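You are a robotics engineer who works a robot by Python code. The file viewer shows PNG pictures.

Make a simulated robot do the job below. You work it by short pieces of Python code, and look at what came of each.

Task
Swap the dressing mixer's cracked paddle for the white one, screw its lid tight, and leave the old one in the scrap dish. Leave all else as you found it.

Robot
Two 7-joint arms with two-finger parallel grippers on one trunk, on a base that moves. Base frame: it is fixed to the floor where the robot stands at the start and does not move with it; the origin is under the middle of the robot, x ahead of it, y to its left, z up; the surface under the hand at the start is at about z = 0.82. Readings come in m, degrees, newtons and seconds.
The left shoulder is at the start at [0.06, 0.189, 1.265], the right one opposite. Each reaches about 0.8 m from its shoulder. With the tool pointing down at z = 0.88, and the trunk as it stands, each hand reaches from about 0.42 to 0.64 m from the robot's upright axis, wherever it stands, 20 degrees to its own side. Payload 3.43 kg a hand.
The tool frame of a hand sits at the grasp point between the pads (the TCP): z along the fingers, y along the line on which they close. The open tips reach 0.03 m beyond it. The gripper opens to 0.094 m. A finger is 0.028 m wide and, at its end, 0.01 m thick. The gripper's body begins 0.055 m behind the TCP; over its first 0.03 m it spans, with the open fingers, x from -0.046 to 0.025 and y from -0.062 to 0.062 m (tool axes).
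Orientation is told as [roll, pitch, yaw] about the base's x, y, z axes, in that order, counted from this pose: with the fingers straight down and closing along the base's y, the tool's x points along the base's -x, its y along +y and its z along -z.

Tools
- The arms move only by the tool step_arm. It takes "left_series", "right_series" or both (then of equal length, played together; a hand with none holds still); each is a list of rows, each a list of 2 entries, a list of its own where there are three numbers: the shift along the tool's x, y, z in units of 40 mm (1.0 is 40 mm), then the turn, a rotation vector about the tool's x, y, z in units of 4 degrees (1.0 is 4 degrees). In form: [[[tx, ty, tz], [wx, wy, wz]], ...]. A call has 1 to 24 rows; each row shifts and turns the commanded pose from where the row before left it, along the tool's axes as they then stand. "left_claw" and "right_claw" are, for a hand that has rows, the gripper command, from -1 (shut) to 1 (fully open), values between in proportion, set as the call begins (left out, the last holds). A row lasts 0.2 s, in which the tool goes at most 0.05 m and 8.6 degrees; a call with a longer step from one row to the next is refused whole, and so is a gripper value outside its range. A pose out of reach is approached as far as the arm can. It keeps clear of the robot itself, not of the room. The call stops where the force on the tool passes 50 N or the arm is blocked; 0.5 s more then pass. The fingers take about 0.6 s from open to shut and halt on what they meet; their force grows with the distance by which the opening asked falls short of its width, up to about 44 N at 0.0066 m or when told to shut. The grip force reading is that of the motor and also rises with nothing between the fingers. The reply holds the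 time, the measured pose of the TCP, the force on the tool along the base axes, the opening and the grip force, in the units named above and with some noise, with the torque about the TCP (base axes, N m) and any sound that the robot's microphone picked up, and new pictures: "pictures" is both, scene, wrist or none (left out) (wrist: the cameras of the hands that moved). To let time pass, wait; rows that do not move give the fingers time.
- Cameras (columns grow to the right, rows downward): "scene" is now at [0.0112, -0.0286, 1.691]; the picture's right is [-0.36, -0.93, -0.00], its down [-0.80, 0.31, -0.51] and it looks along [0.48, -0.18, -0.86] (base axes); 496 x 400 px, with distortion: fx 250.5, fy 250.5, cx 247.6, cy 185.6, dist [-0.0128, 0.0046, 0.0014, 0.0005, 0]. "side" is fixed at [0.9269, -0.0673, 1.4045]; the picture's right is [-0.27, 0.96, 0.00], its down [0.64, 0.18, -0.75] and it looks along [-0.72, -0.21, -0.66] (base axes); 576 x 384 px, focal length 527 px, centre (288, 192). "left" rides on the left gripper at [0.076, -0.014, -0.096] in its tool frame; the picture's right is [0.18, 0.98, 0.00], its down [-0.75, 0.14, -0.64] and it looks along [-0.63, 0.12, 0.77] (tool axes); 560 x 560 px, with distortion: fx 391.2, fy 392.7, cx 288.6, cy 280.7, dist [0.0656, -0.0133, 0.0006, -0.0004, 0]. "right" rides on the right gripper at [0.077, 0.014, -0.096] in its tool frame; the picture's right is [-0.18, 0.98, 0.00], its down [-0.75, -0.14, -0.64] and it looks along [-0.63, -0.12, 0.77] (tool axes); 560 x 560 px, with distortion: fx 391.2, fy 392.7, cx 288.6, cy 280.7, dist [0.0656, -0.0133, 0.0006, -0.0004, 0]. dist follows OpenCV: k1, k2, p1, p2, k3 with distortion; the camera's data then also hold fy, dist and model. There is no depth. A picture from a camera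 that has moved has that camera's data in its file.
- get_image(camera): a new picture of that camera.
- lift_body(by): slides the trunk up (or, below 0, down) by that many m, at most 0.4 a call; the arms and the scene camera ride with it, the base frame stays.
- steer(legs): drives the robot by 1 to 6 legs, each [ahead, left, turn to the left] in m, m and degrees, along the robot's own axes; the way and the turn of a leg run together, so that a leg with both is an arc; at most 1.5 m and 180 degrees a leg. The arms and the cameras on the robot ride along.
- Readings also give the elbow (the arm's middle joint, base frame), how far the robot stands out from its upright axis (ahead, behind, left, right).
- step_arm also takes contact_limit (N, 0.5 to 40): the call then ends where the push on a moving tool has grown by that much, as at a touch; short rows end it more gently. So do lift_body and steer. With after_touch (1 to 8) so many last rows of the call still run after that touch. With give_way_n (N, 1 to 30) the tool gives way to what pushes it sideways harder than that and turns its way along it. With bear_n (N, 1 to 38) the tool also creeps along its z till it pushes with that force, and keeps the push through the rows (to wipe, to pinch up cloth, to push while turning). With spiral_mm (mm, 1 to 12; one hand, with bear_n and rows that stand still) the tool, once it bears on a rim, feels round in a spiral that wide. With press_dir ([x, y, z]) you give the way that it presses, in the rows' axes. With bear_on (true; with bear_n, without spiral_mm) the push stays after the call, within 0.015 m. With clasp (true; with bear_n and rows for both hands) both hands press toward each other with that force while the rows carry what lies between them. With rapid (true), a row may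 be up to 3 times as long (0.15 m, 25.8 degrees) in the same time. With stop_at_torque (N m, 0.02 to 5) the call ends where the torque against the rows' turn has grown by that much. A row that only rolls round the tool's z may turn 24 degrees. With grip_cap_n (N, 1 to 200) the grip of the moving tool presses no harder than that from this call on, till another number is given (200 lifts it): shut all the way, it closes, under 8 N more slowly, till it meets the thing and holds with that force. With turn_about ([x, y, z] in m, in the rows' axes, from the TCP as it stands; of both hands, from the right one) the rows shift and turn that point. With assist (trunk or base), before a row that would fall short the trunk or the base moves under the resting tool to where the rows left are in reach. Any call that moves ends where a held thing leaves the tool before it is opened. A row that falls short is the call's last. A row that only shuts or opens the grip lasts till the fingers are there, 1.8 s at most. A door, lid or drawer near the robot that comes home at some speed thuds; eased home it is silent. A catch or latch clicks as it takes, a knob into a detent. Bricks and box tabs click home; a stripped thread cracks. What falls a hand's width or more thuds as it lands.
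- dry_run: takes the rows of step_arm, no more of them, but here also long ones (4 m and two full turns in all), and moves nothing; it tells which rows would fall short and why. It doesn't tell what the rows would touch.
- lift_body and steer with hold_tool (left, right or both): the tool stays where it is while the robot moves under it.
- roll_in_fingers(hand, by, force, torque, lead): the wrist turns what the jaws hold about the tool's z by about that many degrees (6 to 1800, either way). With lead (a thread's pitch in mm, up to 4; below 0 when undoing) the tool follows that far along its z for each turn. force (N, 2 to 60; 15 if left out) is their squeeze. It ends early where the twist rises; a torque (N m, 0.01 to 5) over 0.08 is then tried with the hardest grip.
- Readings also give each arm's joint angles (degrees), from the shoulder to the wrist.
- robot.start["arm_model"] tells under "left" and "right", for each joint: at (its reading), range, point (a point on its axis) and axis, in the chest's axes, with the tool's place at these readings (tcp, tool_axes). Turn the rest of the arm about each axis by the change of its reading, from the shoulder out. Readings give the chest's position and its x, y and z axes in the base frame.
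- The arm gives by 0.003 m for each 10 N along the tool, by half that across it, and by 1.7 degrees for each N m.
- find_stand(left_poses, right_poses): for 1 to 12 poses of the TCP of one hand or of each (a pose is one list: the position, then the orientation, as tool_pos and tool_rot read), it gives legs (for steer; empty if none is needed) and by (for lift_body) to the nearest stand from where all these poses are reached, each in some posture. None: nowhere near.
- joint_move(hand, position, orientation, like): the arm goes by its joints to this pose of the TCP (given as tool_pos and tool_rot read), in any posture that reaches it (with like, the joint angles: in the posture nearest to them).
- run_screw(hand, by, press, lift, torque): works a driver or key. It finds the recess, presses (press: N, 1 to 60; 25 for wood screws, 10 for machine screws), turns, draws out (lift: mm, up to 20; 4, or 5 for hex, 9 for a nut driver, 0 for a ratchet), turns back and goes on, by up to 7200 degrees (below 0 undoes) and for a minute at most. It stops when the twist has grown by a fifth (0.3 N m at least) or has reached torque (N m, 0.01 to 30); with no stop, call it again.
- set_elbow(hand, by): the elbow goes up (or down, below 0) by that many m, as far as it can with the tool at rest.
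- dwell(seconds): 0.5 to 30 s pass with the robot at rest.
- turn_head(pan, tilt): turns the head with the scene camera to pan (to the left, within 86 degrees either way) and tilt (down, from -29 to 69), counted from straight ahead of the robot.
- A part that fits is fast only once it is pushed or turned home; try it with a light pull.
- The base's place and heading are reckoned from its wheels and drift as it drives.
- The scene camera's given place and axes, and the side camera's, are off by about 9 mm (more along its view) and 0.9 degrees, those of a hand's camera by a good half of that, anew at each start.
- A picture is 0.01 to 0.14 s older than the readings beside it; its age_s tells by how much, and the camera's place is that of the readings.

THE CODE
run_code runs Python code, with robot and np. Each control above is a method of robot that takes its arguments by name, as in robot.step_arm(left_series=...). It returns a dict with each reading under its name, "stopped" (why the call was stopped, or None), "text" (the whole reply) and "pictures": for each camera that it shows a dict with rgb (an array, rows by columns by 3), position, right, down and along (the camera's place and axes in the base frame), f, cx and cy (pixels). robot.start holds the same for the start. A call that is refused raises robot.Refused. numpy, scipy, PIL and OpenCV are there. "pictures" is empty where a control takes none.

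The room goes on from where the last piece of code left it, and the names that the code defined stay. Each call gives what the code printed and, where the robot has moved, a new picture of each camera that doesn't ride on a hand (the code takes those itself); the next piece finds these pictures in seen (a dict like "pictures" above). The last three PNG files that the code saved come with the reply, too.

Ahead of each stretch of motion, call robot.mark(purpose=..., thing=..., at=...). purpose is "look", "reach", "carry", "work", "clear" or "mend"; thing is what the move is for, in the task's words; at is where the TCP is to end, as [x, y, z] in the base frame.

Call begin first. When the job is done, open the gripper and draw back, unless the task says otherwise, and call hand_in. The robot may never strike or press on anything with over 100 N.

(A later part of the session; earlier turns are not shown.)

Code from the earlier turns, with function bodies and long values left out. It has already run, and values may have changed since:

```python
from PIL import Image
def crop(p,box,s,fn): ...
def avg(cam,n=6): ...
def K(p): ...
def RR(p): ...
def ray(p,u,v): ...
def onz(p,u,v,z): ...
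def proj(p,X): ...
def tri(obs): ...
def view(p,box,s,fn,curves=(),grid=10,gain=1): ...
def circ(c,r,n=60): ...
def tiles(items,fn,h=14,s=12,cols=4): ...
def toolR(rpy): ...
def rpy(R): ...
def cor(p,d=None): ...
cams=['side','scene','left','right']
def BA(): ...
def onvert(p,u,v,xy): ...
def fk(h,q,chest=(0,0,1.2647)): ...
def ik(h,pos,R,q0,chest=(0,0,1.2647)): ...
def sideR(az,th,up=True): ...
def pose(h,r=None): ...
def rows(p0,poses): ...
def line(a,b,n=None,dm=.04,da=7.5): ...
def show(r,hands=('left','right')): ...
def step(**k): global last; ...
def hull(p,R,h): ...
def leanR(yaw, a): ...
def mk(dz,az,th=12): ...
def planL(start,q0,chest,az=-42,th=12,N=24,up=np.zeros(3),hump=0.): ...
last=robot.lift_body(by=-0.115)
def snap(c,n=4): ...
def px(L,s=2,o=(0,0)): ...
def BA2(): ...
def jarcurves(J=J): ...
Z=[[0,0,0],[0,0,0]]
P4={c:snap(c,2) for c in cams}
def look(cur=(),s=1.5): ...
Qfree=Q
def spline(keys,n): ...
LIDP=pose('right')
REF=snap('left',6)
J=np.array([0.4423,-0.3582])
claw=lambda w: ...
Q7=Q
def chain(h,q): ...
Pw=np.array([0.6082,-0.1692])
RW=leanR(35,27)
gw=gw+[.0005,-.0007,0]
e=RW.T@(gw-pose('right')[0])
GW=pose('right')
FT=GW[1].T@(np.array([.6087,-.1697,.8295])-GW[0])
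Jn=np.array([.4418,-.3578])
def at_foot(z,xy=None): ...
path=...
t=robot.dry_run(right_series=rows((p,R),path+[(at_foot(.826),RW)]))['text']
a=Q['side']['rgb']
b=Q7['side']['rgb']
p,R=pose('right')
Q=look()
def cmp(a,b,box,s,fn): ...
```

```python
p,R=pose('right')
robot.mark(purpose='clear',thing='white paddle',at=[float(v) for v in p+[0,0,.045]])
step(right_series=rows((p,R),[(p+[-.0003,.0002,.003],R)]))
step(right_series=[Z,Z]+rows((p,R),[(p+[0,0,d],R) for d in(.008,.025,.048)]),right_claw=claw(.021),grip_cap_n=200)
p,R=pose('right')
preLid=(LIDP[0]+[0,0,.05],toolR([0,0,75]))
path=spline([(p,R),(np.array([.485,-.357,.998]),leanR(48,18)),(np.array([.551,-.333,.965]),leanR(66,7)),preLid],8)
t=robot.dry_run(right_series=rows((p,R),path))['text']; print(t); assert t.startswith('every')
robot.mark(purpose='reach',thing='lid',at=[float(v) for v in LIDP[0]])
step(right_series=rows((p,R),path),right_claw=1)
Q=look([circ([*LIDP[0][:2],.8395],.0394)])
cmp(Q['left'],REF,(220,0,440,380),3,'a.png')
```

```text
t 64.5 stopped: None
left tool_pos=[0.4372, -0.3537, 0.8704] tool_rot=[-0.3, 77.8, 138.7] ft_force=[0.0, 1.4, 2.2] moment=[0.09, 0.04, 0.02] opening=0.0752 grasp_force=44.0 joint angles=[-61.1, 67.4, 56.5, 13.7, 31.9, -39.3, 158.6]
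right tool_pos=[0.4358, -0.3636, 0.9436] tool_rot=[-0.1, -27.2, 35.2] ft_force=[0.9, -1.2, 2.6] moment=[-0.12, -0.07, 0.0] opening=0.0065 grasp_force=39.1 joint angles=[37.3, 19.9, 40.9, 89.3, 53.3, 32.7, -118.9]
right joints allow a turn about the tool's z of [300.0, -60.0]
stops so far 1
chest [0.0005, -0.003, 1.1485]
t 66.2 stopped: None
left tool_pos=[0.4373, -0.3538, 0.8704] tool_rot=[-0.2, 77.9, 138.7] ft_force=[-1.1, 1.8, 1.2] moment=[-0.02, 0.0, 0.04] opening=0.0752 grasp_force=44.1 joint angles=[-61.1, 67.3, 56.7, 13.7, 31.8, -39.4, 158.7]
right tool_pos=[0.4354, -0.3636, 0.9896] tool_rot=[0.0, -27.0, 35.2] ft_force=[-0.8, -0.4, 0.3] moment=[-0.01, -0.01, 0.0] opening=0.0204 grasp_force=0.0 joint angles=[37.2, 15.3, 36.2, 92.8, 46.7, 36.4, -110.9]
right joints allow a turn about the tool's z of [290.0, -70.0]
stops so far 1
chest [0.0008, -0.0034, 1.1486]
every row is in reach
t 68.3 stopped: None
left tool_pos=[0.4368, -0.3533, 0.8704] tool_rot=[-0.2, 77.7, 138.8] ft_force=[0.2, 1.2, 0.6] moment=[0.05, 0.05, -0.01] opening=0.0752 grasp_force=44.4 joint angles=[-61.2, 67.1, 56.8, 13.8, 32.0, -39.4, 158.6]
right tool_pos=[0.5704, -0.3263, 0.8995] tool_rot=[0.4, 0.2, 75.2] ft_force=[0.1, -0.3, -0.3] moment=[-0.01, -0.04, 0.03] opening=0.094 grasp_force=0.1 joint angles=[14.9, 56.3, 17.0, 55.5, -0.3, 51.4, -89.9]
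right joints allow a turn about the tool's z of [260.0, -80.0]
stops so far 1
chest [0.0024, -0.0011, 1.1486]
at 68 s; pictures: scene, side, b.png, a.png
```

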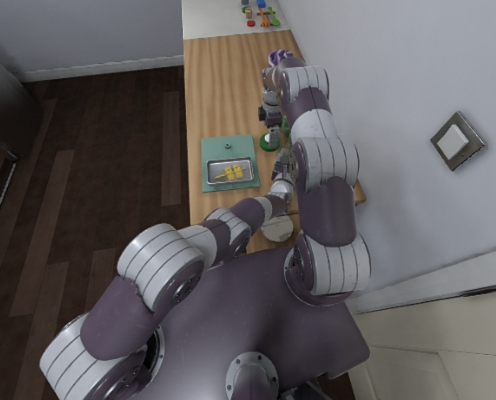

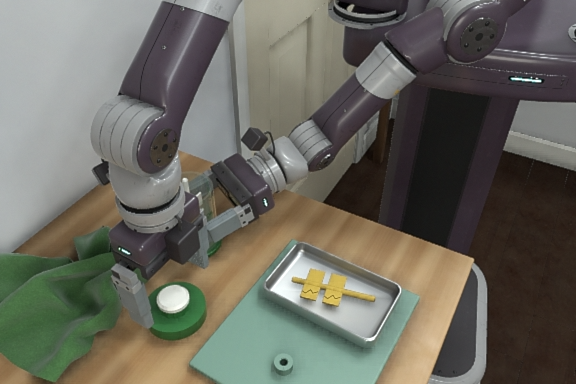

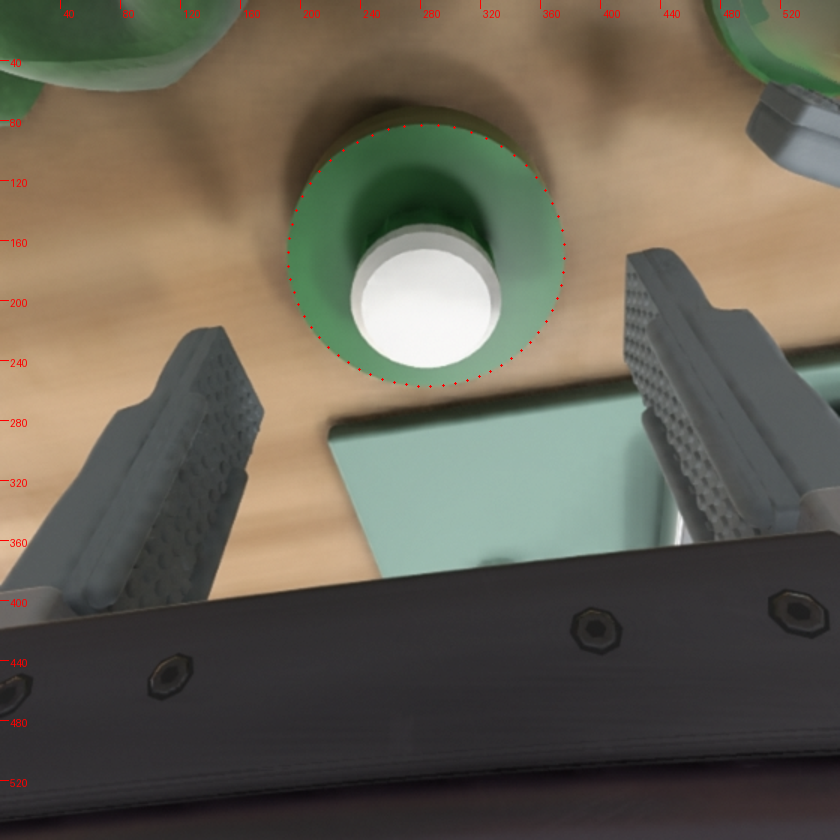

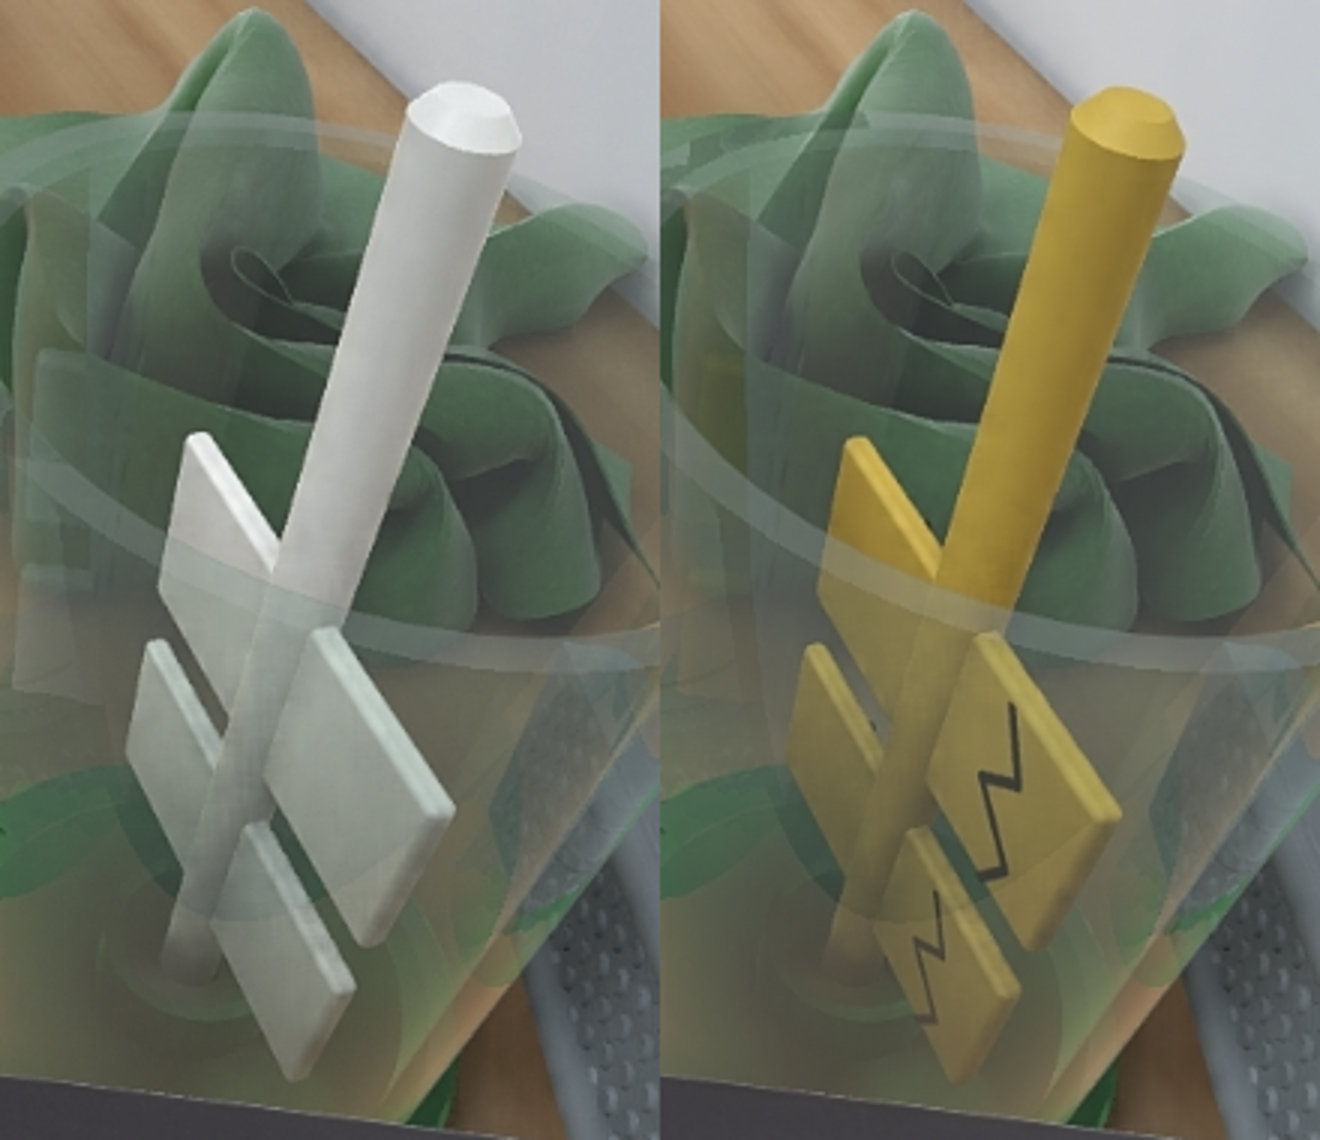

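```python
WREF=Q['left']
g=(LIDP[0]+[0,0,.003],toolR([0,0,75]))
robot.mark(purpose='reach',thing='lid',at=[float(v) for v in g[0]])
step(right_series=rows(pose('right'),line(pose('right'),g,4)))
e=g[0]-[0,0,.0015]-pose('right')[0]; print('err',e)
step(right_series=[Z],right_claw=-1)
GL=pose('right'); Q10=snap('right',2)
p,R=GL
over=(np.array([.4422,-.3586,.985]),toolR([0,0,140]))
path=spline([(p,R),(p+[0,0,.05],toolR([0,0,77])),(np.array([.553,-.329,.955]),toolR([0,0,95])),(np.array([.50,-.343,.993]),toolR([0,0,120])),over],12)
t=robot.dry_run(right_series=rows((p,R),path))['text']; print(t); assert t.startswith('every') and last['right_opening']>.07
robot.mark(purpose='carry',thing='lid',at=[.4424,-.3588,.952])
step(right_series=rows((p,R),path))
Q=look()
cmp(Q['right'],Qfree['right'],(140,20,420,360),2.5,'b.png')
view(cor(Q['side']),(120,110,280,270),6,'c.png',grid=20)
```

```text
t 69.4 stopped: None
left tool_pos=[0.4368, -0.3534, 0.8704] tool_rot=[-0.2, 77.7, 138.8] ft_force=[-2.2, 1.3, 1.1] moment=[0.06, 0.07, 0.06] opening=0.0752 grasp_force=44.2 joint angles=[-61.2, 67.1, 56.8, 13.8, 32.0, -39.4, 158.6]
right tool_pos=[0.5692, -0.3276, 0.8537] tool_rot=[0.0, 0.1, 75.1] ft_force=[-0.1, -0.4, 0.1] moment=[0.04, 0.01, -0.02] opening=0.094 grasp_force=0.1 joint angles=[15.0, 61.9, 17.8, 52.8, -0.2, 47.3, -90.0]
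right joints allow a turn about the tool's z of [260.0, -80.0]
stops so far 1
chest [0.0024, -0.0012, 1.1485]
err [ 0.      0.001  -0.0026]
t 70.4 stopped: None
left tool_pos=[0.4369, -0.3534, 0.8704] tool_rot=[-0.2, 77.7, 138.8] ft_force=[-0.4, 1.6, 1.6] moment=[0.0, 0.02, -0.02] opening=0.0752 grasp_force=43.6 joint angles=[-61.2, 67.1, 56.8, 13.8, 32.0, -39.4, 158.6]
right tool_pos=[0.5691, -0.3276, 0.8534] tool_rot=[-0.2, 0.0, 74.8] ft_force=[-0.2, 1.6, -0.3] moment=[0.04, 0.01, -0.03] opening=0.0777 grasp_force=43.9 joint angles=[15.1, 61.8, 17.9, 52.9, -0.1, 47.1, -89.6]
left_mean force [-1.82, 1.52, 1.14]
right_mean force [-0.04, 0.09, -0.14]
right joints allow a turn about the tool's z of [260.0, -80.0]
stops so far 1
chest [0.0025, -0.0013, 1.1485]
every row is in reach
t 73.3 stopped: None
left tool_pos=[0.4375, -0.3541, 0.8704] tool_rot=[-0.3, 78.1, 138.7] ft_force=[0.2, -0.9, 1.1] moment=[-0.1, -0.05, -0.02] opening=0.0752 grasp_force=44.1 joint angles=[-61.1, 67.5, 56.6, 13.6, 31.8, -39.5, 158.7]
right tool_pos=[0.4408, -0.3584, 0.9851] tool_rot=[0.0, 0.4, 140.1] ft_force=[0.0, 1.5, 0.0] moment=[0.01, 0.04, -0.02] opening=0.0777 grasp_force=44.3 joint angles=[23.8, 22.6, 27.8, 87.4, -0.2, 41.8, -163.7]
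right joints allow a turn about the tool's z of [330.0, 0.0]
stops so far 1
chest [0.0021, -0.0013, 1.1486]
at 73 s; pictures: scene, side, a.png, b.png, c.png
```

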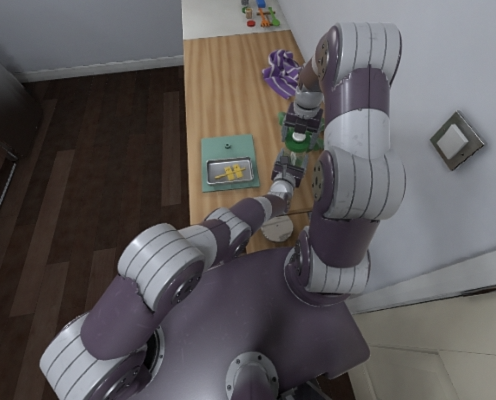

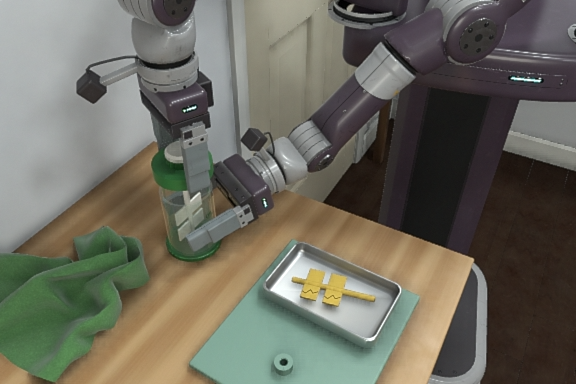

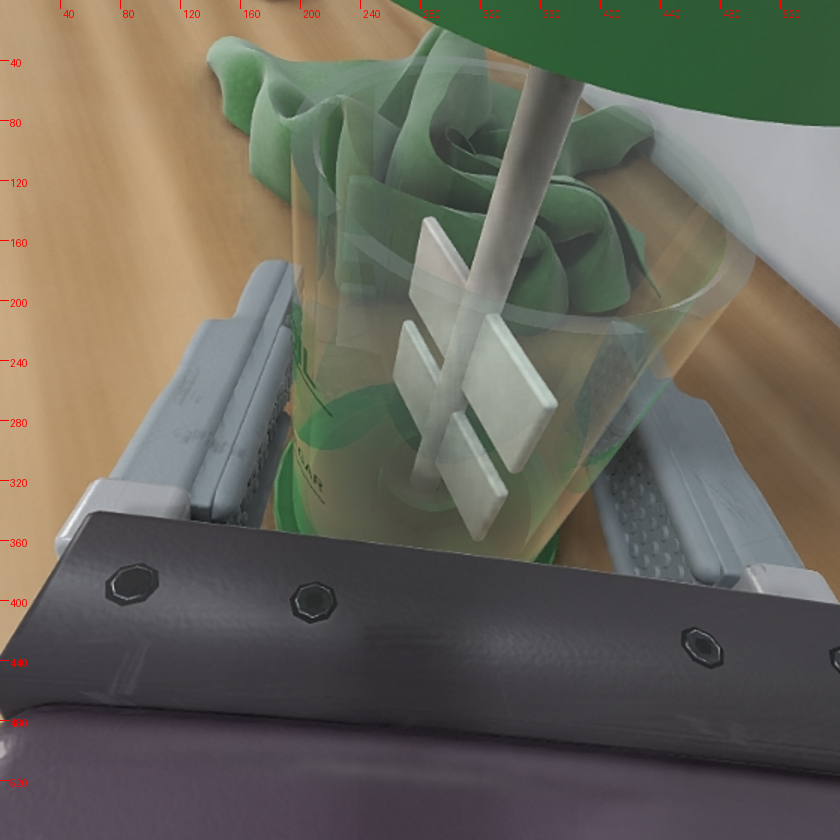

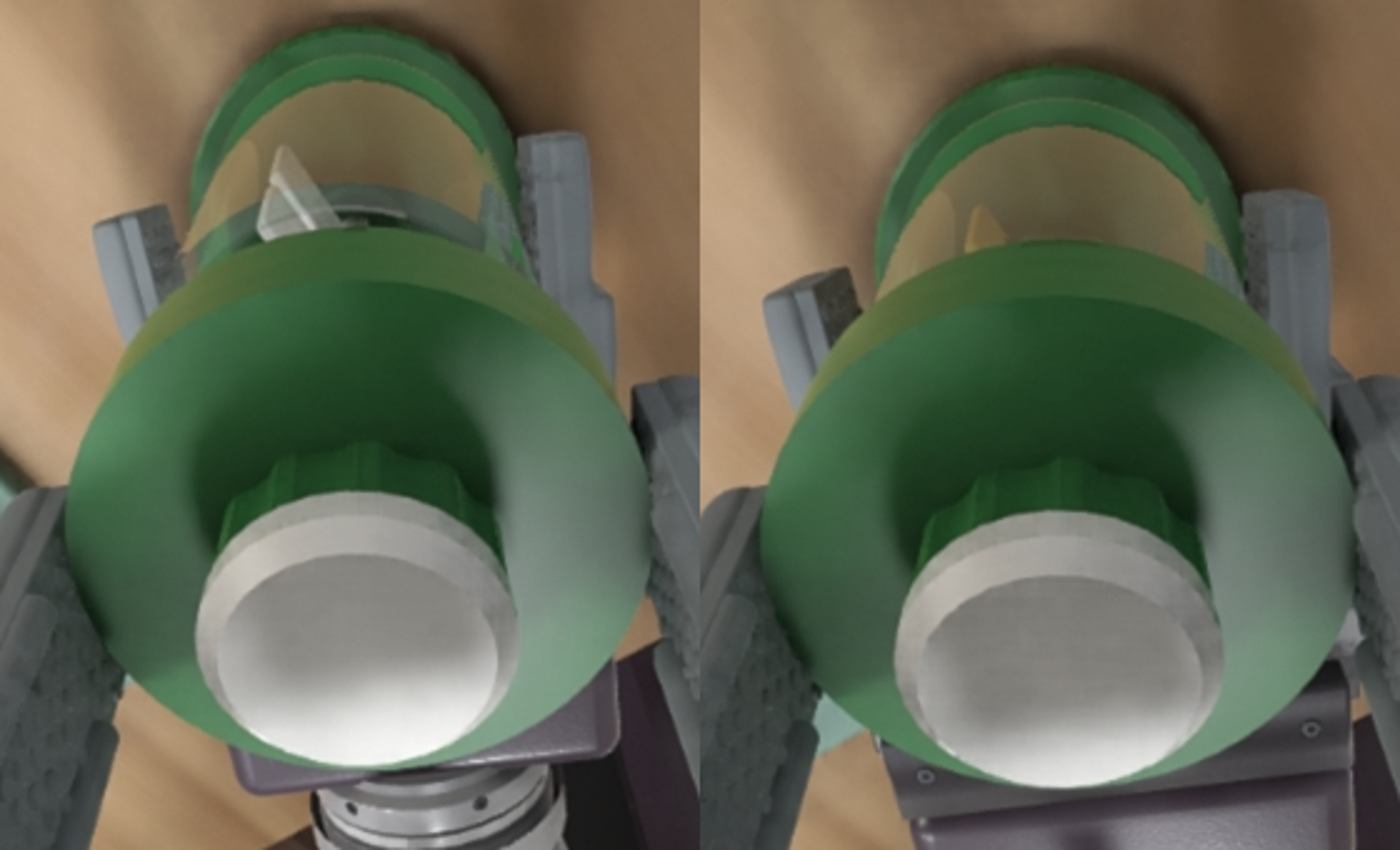

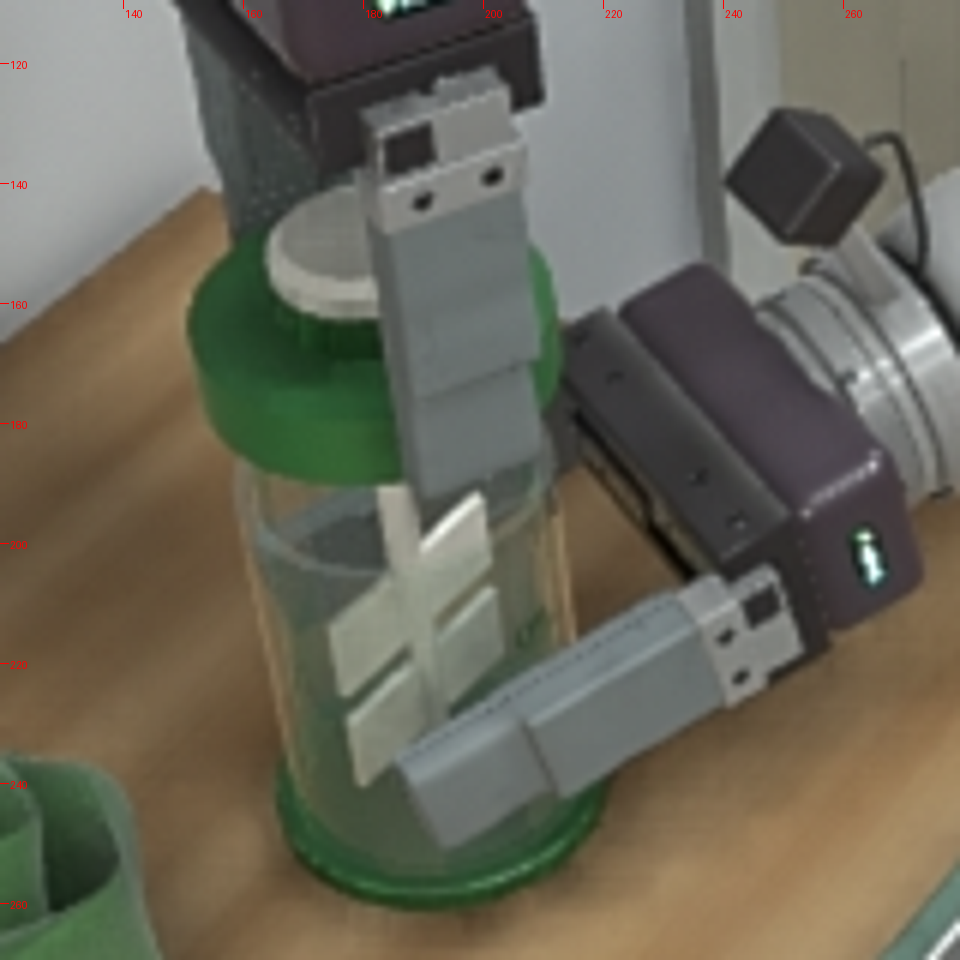

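```python
p,R=pose('right'); Rt=toolR([0,0,140])
robot.mark(purpose='carry',thing='lid',at=[.4418,-.3592,.953])
zs=(.977,.970,.965,.961,.958,.956,.9545,.953,.9515,.950)
step(right_series=rows((p,R),[(np.r_[p[:2]+[.0006,-.0002],z],Rt) for z in zs]),contact_limit=6)
Q=look()
cmp(Q['left'],Qfree['left'],(140,0,560,380),1.8,'a.png')
cmp(Q['right'],Qfree['right'],(140,20,420,360),2.5,'b.png')
```

```text
t 76.0 stopped: stopped in row 10 (right hand): the force on the tool changed by as much as was asked; the commanded pose now lies on the row's line, as far along as the tool got
left tool_pos=[0.4367, -0.3543, 0.8716] tool_rot=[-0.5, 77.9, 138.4] ft_force=[-0.2, -2.9, 1.5] moment=[0.06, -0.03, 0.0] opening=0.0752 grasp_force=43.9 joint angles=[-61.2, 67.4, 56.5, 13.7, 31.9, -39.3, 158.6]
right tool_pos=[0.4418, -0.3579, 0.9537] tool_rot=[-0.5, -0.1, 140.1] ft_force=[0.6, 2.8, 1.2] moment=[0.01, -0.06, -0.01] opening=0.0777 grasp_force=44.6 joint angles=[24.0, 26.3, 29.4, 86.0, 0.5, 38.2, -164.5]
right joints allow a turn about the tool's z of [330.0, 0.0]
stops so far 1
stopped in row 10 (right hand) the force on the tool changed by as much as was asked; the commanded pose now lies on the row's line, as far along as the tool got
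chest [0.0019, -0.001, 1.1485]
at 76 s; pictures: scene, side, a.png, b.png
```

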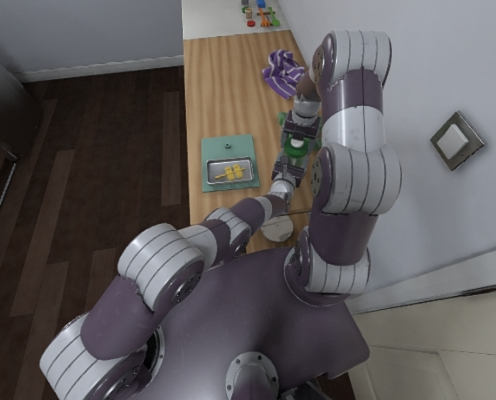

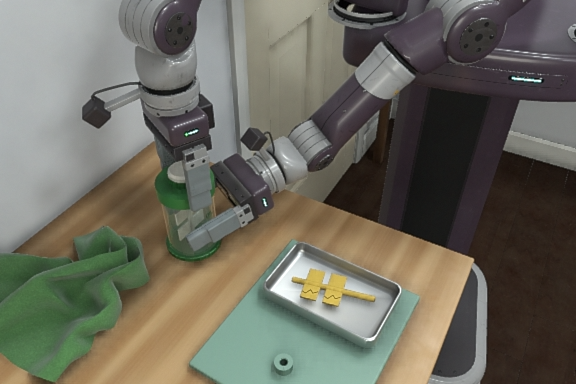

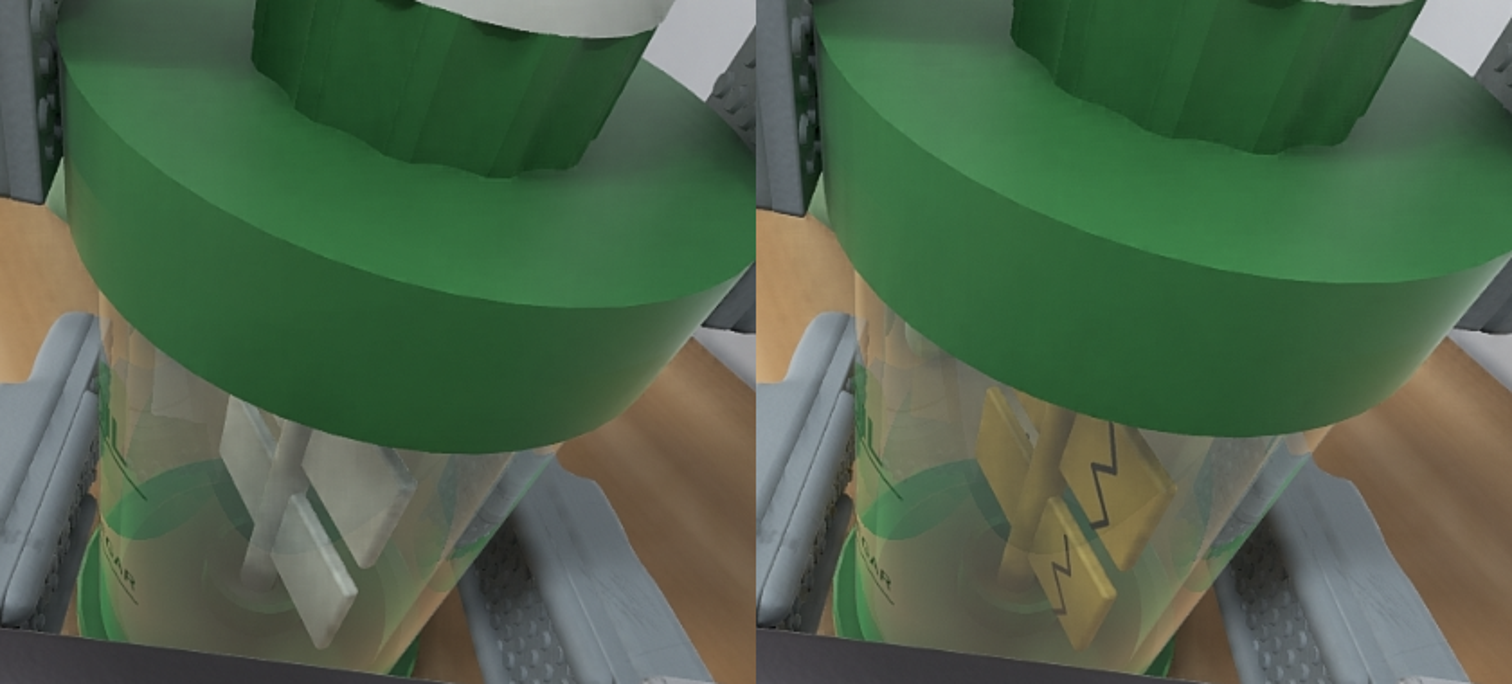

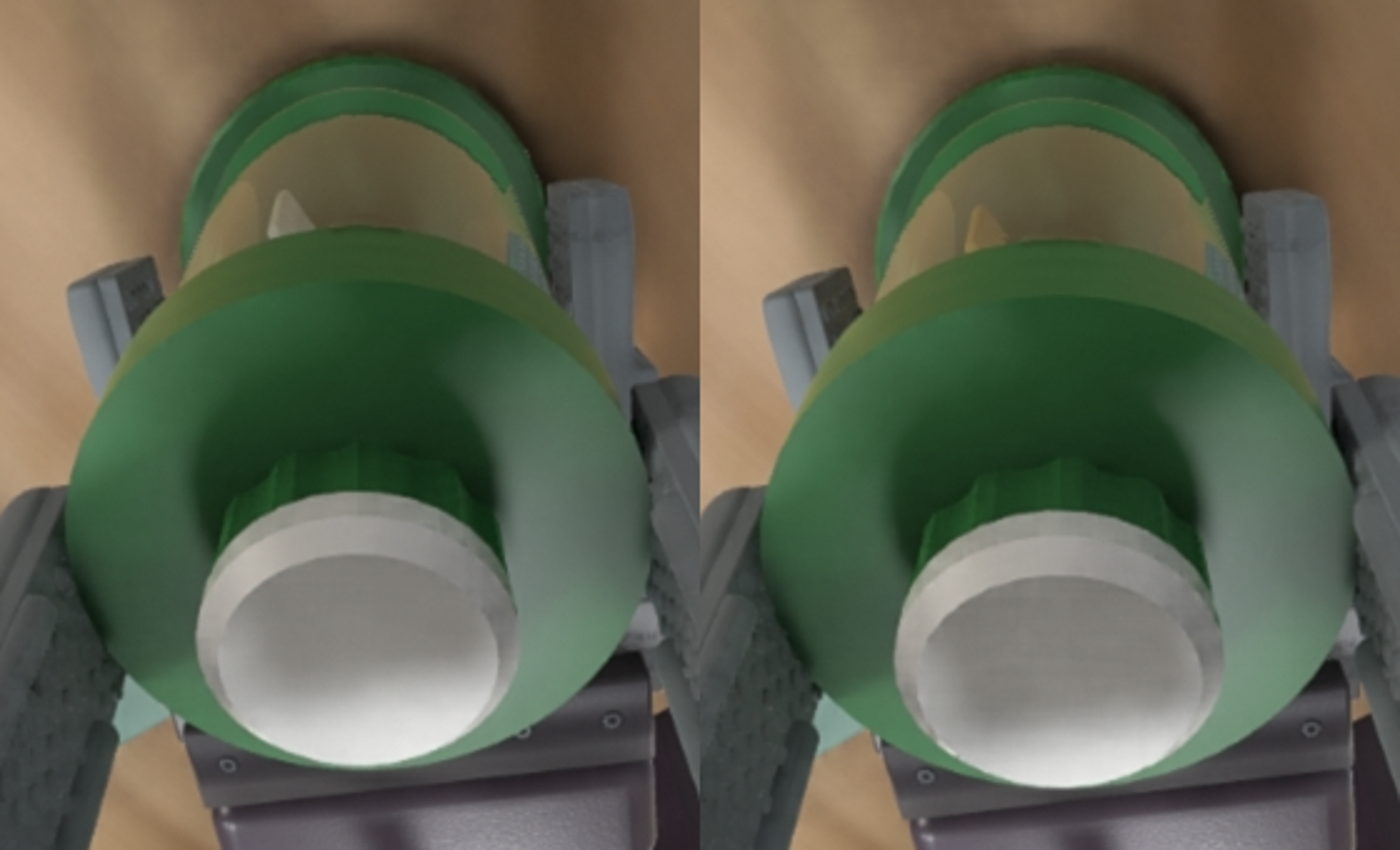

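```python
robot.mark(purpose='work',thing='lid',at=[.442,-.3585,.949])
p,R=pose('right')
r0=[list(map(float,R.T@np.array([0,.0007,-.0014])/.04)),[0,0,0]]
step(right_series=[r0]+[[[0,0,0.0035*a/360/.04],[0,0,a/4]] for a in [6,12]+[18]*16+[12,6]],stop_at_torque=0.8)
print(last['text'][-300:])
Q=look()
cmp(Q['left'],P4['left'],(140,0,560,380),1.8,'a.png')
```

```text
t 80.6 stopped: None
left tool_pos=[0.4364, -0.3539, 0.8716] tool_rot=[-0.2, 77.8, 138.7] ft_force=[-0.2, 2.5, 2.0] moment=[0.04, 0.06, 0.03] opening=0.0752 grasp_force=43.7 joint angles=[-61.2, 67.2, 56.8, 13.7, 31.9, -39.4, 158.7]
right tool_pos=[0.4428, -0.3593, 0.9502] tool_rot=[-0.1, 0.1, 175.7] ft_force=[1.5, -2.5, 2.7] moment=[-0.02, -0.05, 0.04] opening=0.0777 grasp_force=43.2 joint angles=[23.9, 26.7, 29.4, 86.3, 0.3, 37.5, 160.1]
right joints allow a turn about the tool's z of [10.0, -330.0]
stops so far 1
chest [0.002, -0.001, 1.1486]
runk travel left (down, up): [-0.721, 0.269]
robot x, y, heading: [-0.0005, -0.0003, 0.1]
stands out: [0.544, 0.23, 0.276, 0.413]
chest position: [0.002, -0.001, 1.1486]
chest axes: [[1.0, 0.0001, -0.0013], [-0.0001, 1.0, 0.0018], [0.0013, -0.0018, 1.0]]
head pan, tilt: [-20.9, 59.1]
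stops so far: 1
at 81 s; pictures: scene, side, b.png, a.png
```

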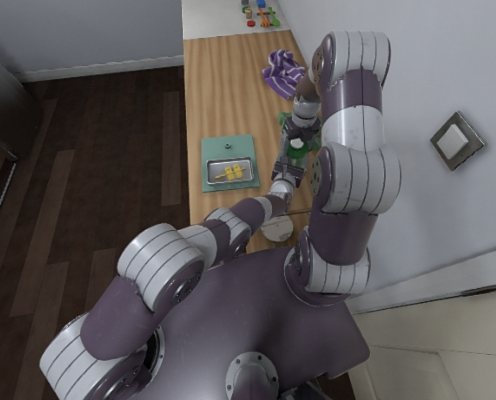

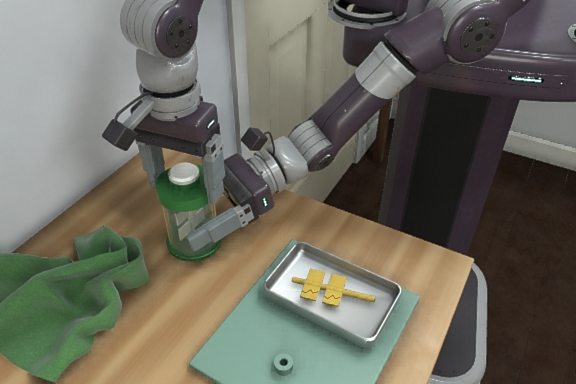

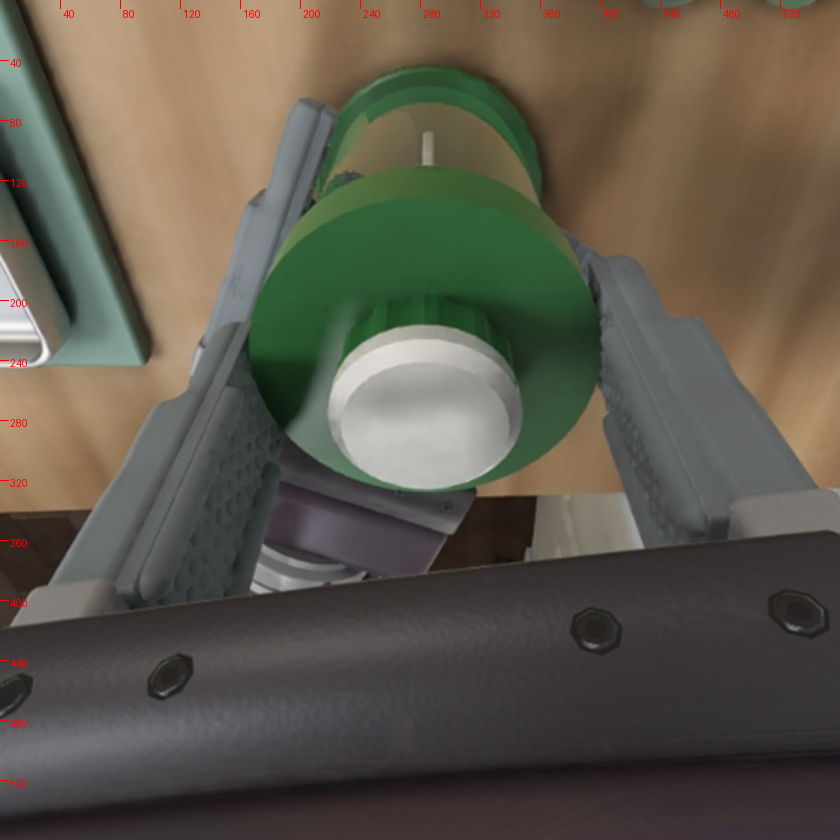

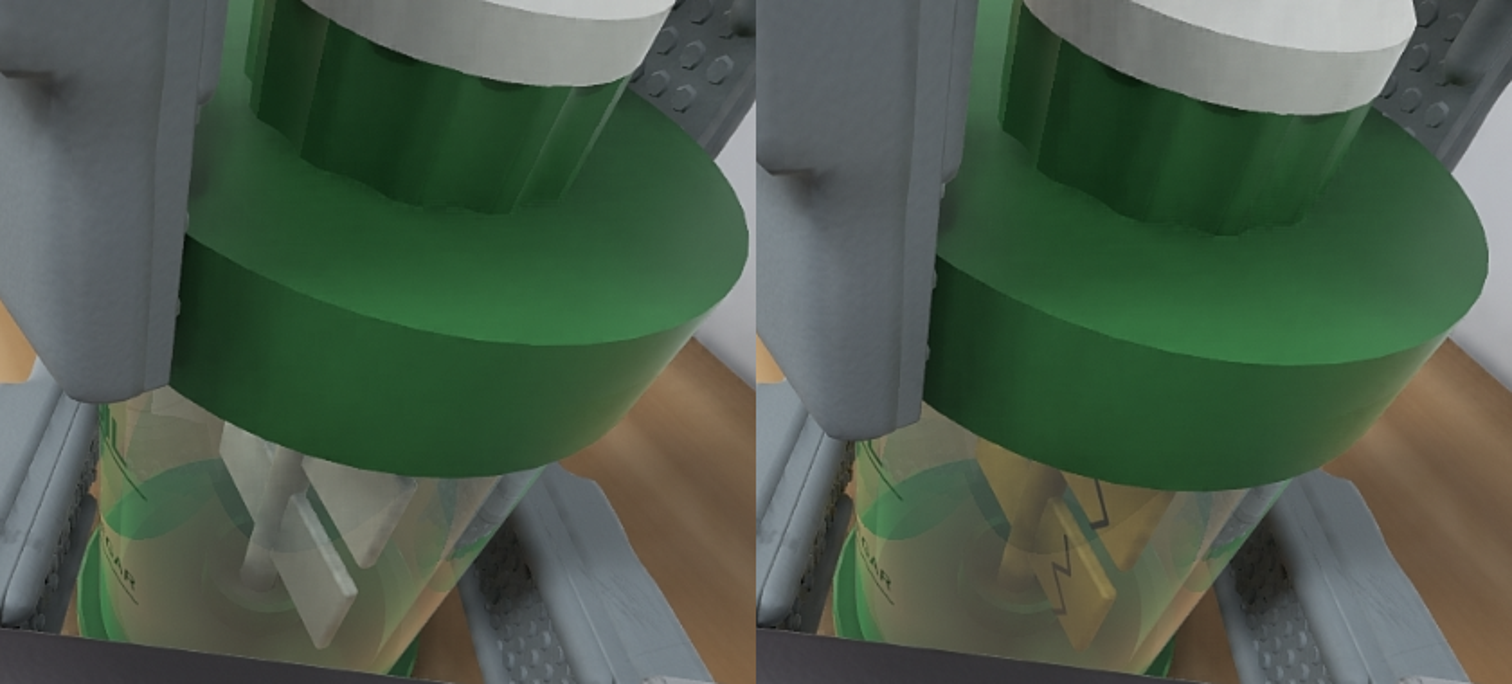

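```python
robot.mark(purpose='work',thing='lid',at=[.442,-.3585,.947])
step(right_series=[Z],right_claw=0.92)
p,R=pose('right')
ser=[[[0,0,0],[0,0,-a/4]] for a in [16]+[23]*9+[17]]
step(right_series=ser)
step(right_series=[Z],right_claw=-1)
step(right_series=[[[0,0,0.0035*a/360/.04],[0,0,a/4]] for a in [10]+[18]*6+[12,8,6]+[4]*14],stop_at_torque=0.4)
print(last['text'][-300:])
Q=look()
cmp(Q['left'],P4['left'],(140,0,560,380),1.8,'a.png')
```

```text
t 82.0 stopped: None
left tool_pos=[0.4365, -0.354, 0.8716] tool_rot=[-0.4, 77.8, 138.6] ft_force=[1.1, 2.0, 0.5] moment=[0.06, 0.08, 0.0] opening=0.0752 grasp_force=43.8 joint angles=[-61.2, 67.2, 56.6, 13.8, 32.1, -39.4, 158.5]
right tool_pos=[0.443, -0.3598, 0.95] tool_rot=[-0.3, 0.0, 175.7] ft_force=[0.5, 0.1, 0.4] moment=[-0.01, 0.01, 0.0] opening=0.09 grasp_force=0.1 joint angles=[24.0, 26.9, 29.3, 86.1, 0.4, 37.8, 160.1]
left_mean force [0.54, 1.8, 0.55]
right_mean force [-0.23, -0.68, 0.18]
right joints allow a turn about the tool's z of [10.0, -330.0]
stops so far 1
chest [0.0022, -0.0009, 1.1486]
t 84.5 stopped: None
left tool_pos=[0.4365, -0.3541, 0.8716] tool_rot=[-0.4, 77.8, 138.6] ft_force=[0.5, 0.2, 0.1] moment=[0.07, -0.01, 0.01] opening=0.0752 grasp_force=44.5 joint angles=[-61.2, 67.3, 56.6, 13.7, 32.1, -39.4, 158.5]
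right tool_pos=[0.4432, -0.3574, 0.9493] tool_rot=[0.0, -0.1, 56.1] ft_force=[0.2, -0.5, -0.3] moment=[0.01, 0.03, -0.02] opening=0.09 grasp_force=0.0 joint angles=[23.8, 26.8, 29.6, 86.0, 0.3, 37.5, -80.1]
right joints allow a turn about the tool's z of [250.0, -90.0]
stops so far 1
chest [0.0021, -0.0009, 1.1486]
t 85.9 stopped: None
left tool_pos=[0.4369, -0.3536, 0.8718] tool_rot=[-0.3, 77.9, 138.7] ft_force=[-1.2, 3.0, 2.4] moment=[0.02, -0.02, 0.0] opening=0.0752 grasp_force=44.1 joint angles=[-61.2, 67.1, 56.9, 13.8, 32.0, -39.5, 158.6]
right tool_pos=[0.4433, -0.3576, 0.9492] tool_rot=[0.2, -0.2, 56.0] ft_force=[1.6, -2.8, -0.4] moment=[-0.01, 0.03, 0.02] opening=0.0779 grasp_force=43.5 joint angles=[23.8, 26.8, 29.6, 86.0, 0.3, 37.6, -80.0]
left_mean force [-0.71, 2.21, 1.14]
right_mean force [0.98, -1.14, 0.16]
right joints allow a turn about the tool's z of [250.0, -90.0]
stops so far 1
chest [0.0021, -0.0011, 1.1486]
t 91.1 stopped: None
left tool_pos=[0.4372, -0.3535, 0.8718] tool_rot=[0.3, 77.9, 138.8] ft_force=[-0.7, 3.6, 2.1] moment=[-0.03, 0.07, -0.23] opening=0.0752 grasp_force=44.0 joint angles=[-61.1, 66.9, 57.2, 13.6, 31.1, -39.3, 159.3]
right tool_pos=[0.4419, -0.3578, 0.9473] tool_rot=[0.0, -0.1, -143.6] ft_force=[1.5, -3.7, 0.5] moment=[-0.22, -0.29, 0.29] opening=0.0779 grasp_force=43.7 joint angles=[23.7, 27.0, 29.6, 86.1, -0.3, 37.0, 120.2]
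right joints allow a turn about the tool's z of [50.0, -290.0]
stops so far 1
chest [0.0023, -0.001, 1.1486]
trunk travel left (down, up): [-0.72, 0.27]
robot x, y, heading: [-0.0005, -0.0003, 0.1]
stands out: [0.539, 0.23, 0.276, 0.412]
chest position: [0.0023, -0.001, 1.1486]
chest axes: [[1.0, 0.0001, -0.0016], [-0.0001, 1.0, 0.0017], [0.0016, -0.0017, 1.0]]
head pan, tilt: [-20.9, 59.1]
stops so far: 1
at 91 s; pictures: scene, side, b.png, a.png
```

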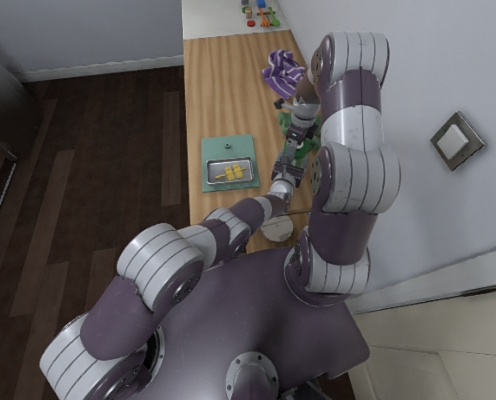

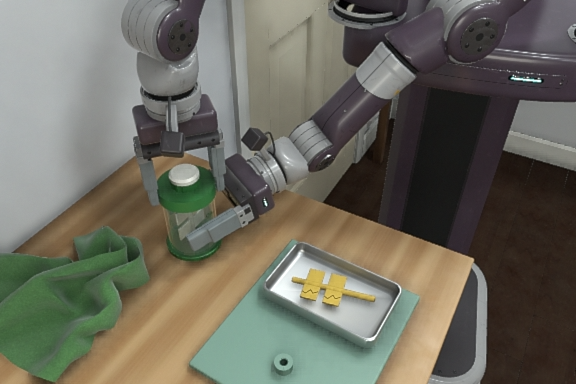

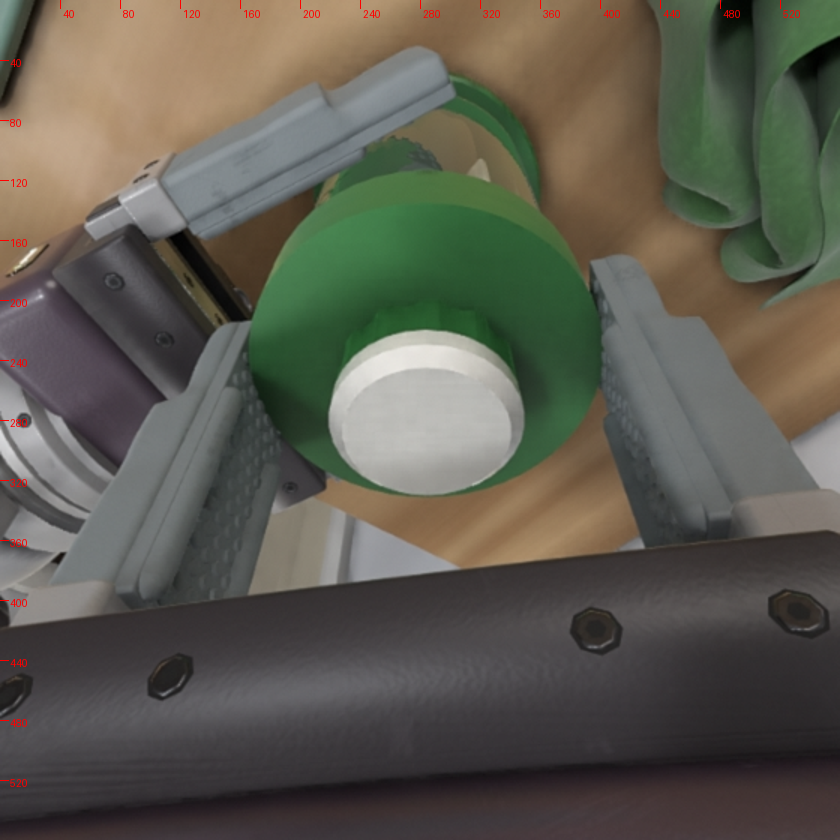

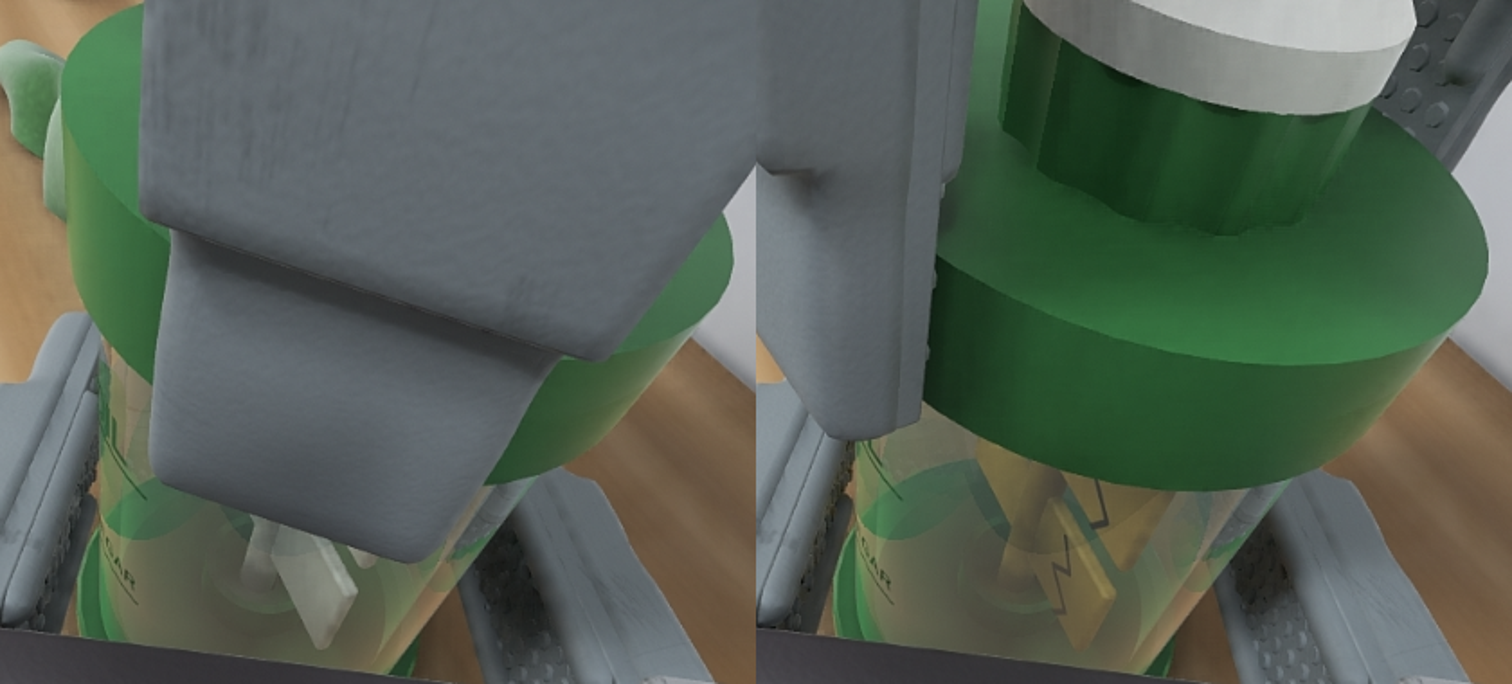

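```python
robot.mark(purpose='work',thing='lid',at=[.442,-.358,.947])
step(right_series=[[[0,0,0.0035*a/360/.04],[0,0,a/4]] for a in [2]*20],stop_at_torque=0.7)
print(last['text'][-400:])
Q=look()
cmp(Q['left'],P4['left'],(140,0,560,380),1.8,'a.png')
```

```text
t 93.7 stopped: stopped in row 12 (right hand): the torque grew by the amount asked; the commanded pose is now the measured one
left tool_pos=[0.4368, -0.3537, 0.8717] tool_rot=[-0.4, 78.0, 137.0] ft_force=[-0.5, 2.1, 1.2] moment=[-0.07, -0.01, 0.01] opening=0.0752 grasp_force=44.3 joint angles=[-60.7, 66.9, 57.7, 13.1, 29.0, -38.9, 160.4]
right tool_pos=[0.4414, -0.358, 0.947] tool_rot=[0.2, -0.1, -161.7] ft_force=[0.2, 1.8, 1.5] moment=[0.03, -0.02, -0.05] opening=0.0779 grasp_force=43.9 joint angles=[23.7, 27.1, 29.6, 86.1, -0.4, 37.1, 138.4]
right joints allow a turn about the tool's z of [30.0, -310.0]
stops so far 1
stopped in row 12 (right hand) the torque grew by the amount asked; the commanded pose is now the measured one
chest [0.0023, -0.0012, 1.1486]
travel left (down, up): [-0.72, 0.27]
robot x, y, heading: [-0.0005, -0.0003, 0.1]
stands out: [0.544, 0.23, 0.277, 0.414]
chest position: [0.0023, -0.0012, 1.1486]
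chest axes: [[1.0, 0.0, -0.0014], [0.0, 1.0, 0.0014], [0.0014, -0.0014, 1.0]]
head pan, tilt: [-20.9, 59.1]
stops so far: 1
stopped in row 12 (right hand): the torque grew by the amount asked; the commanded pose is now the measured one
at 94 s; pictures: scene, side, b.png, a.png
```

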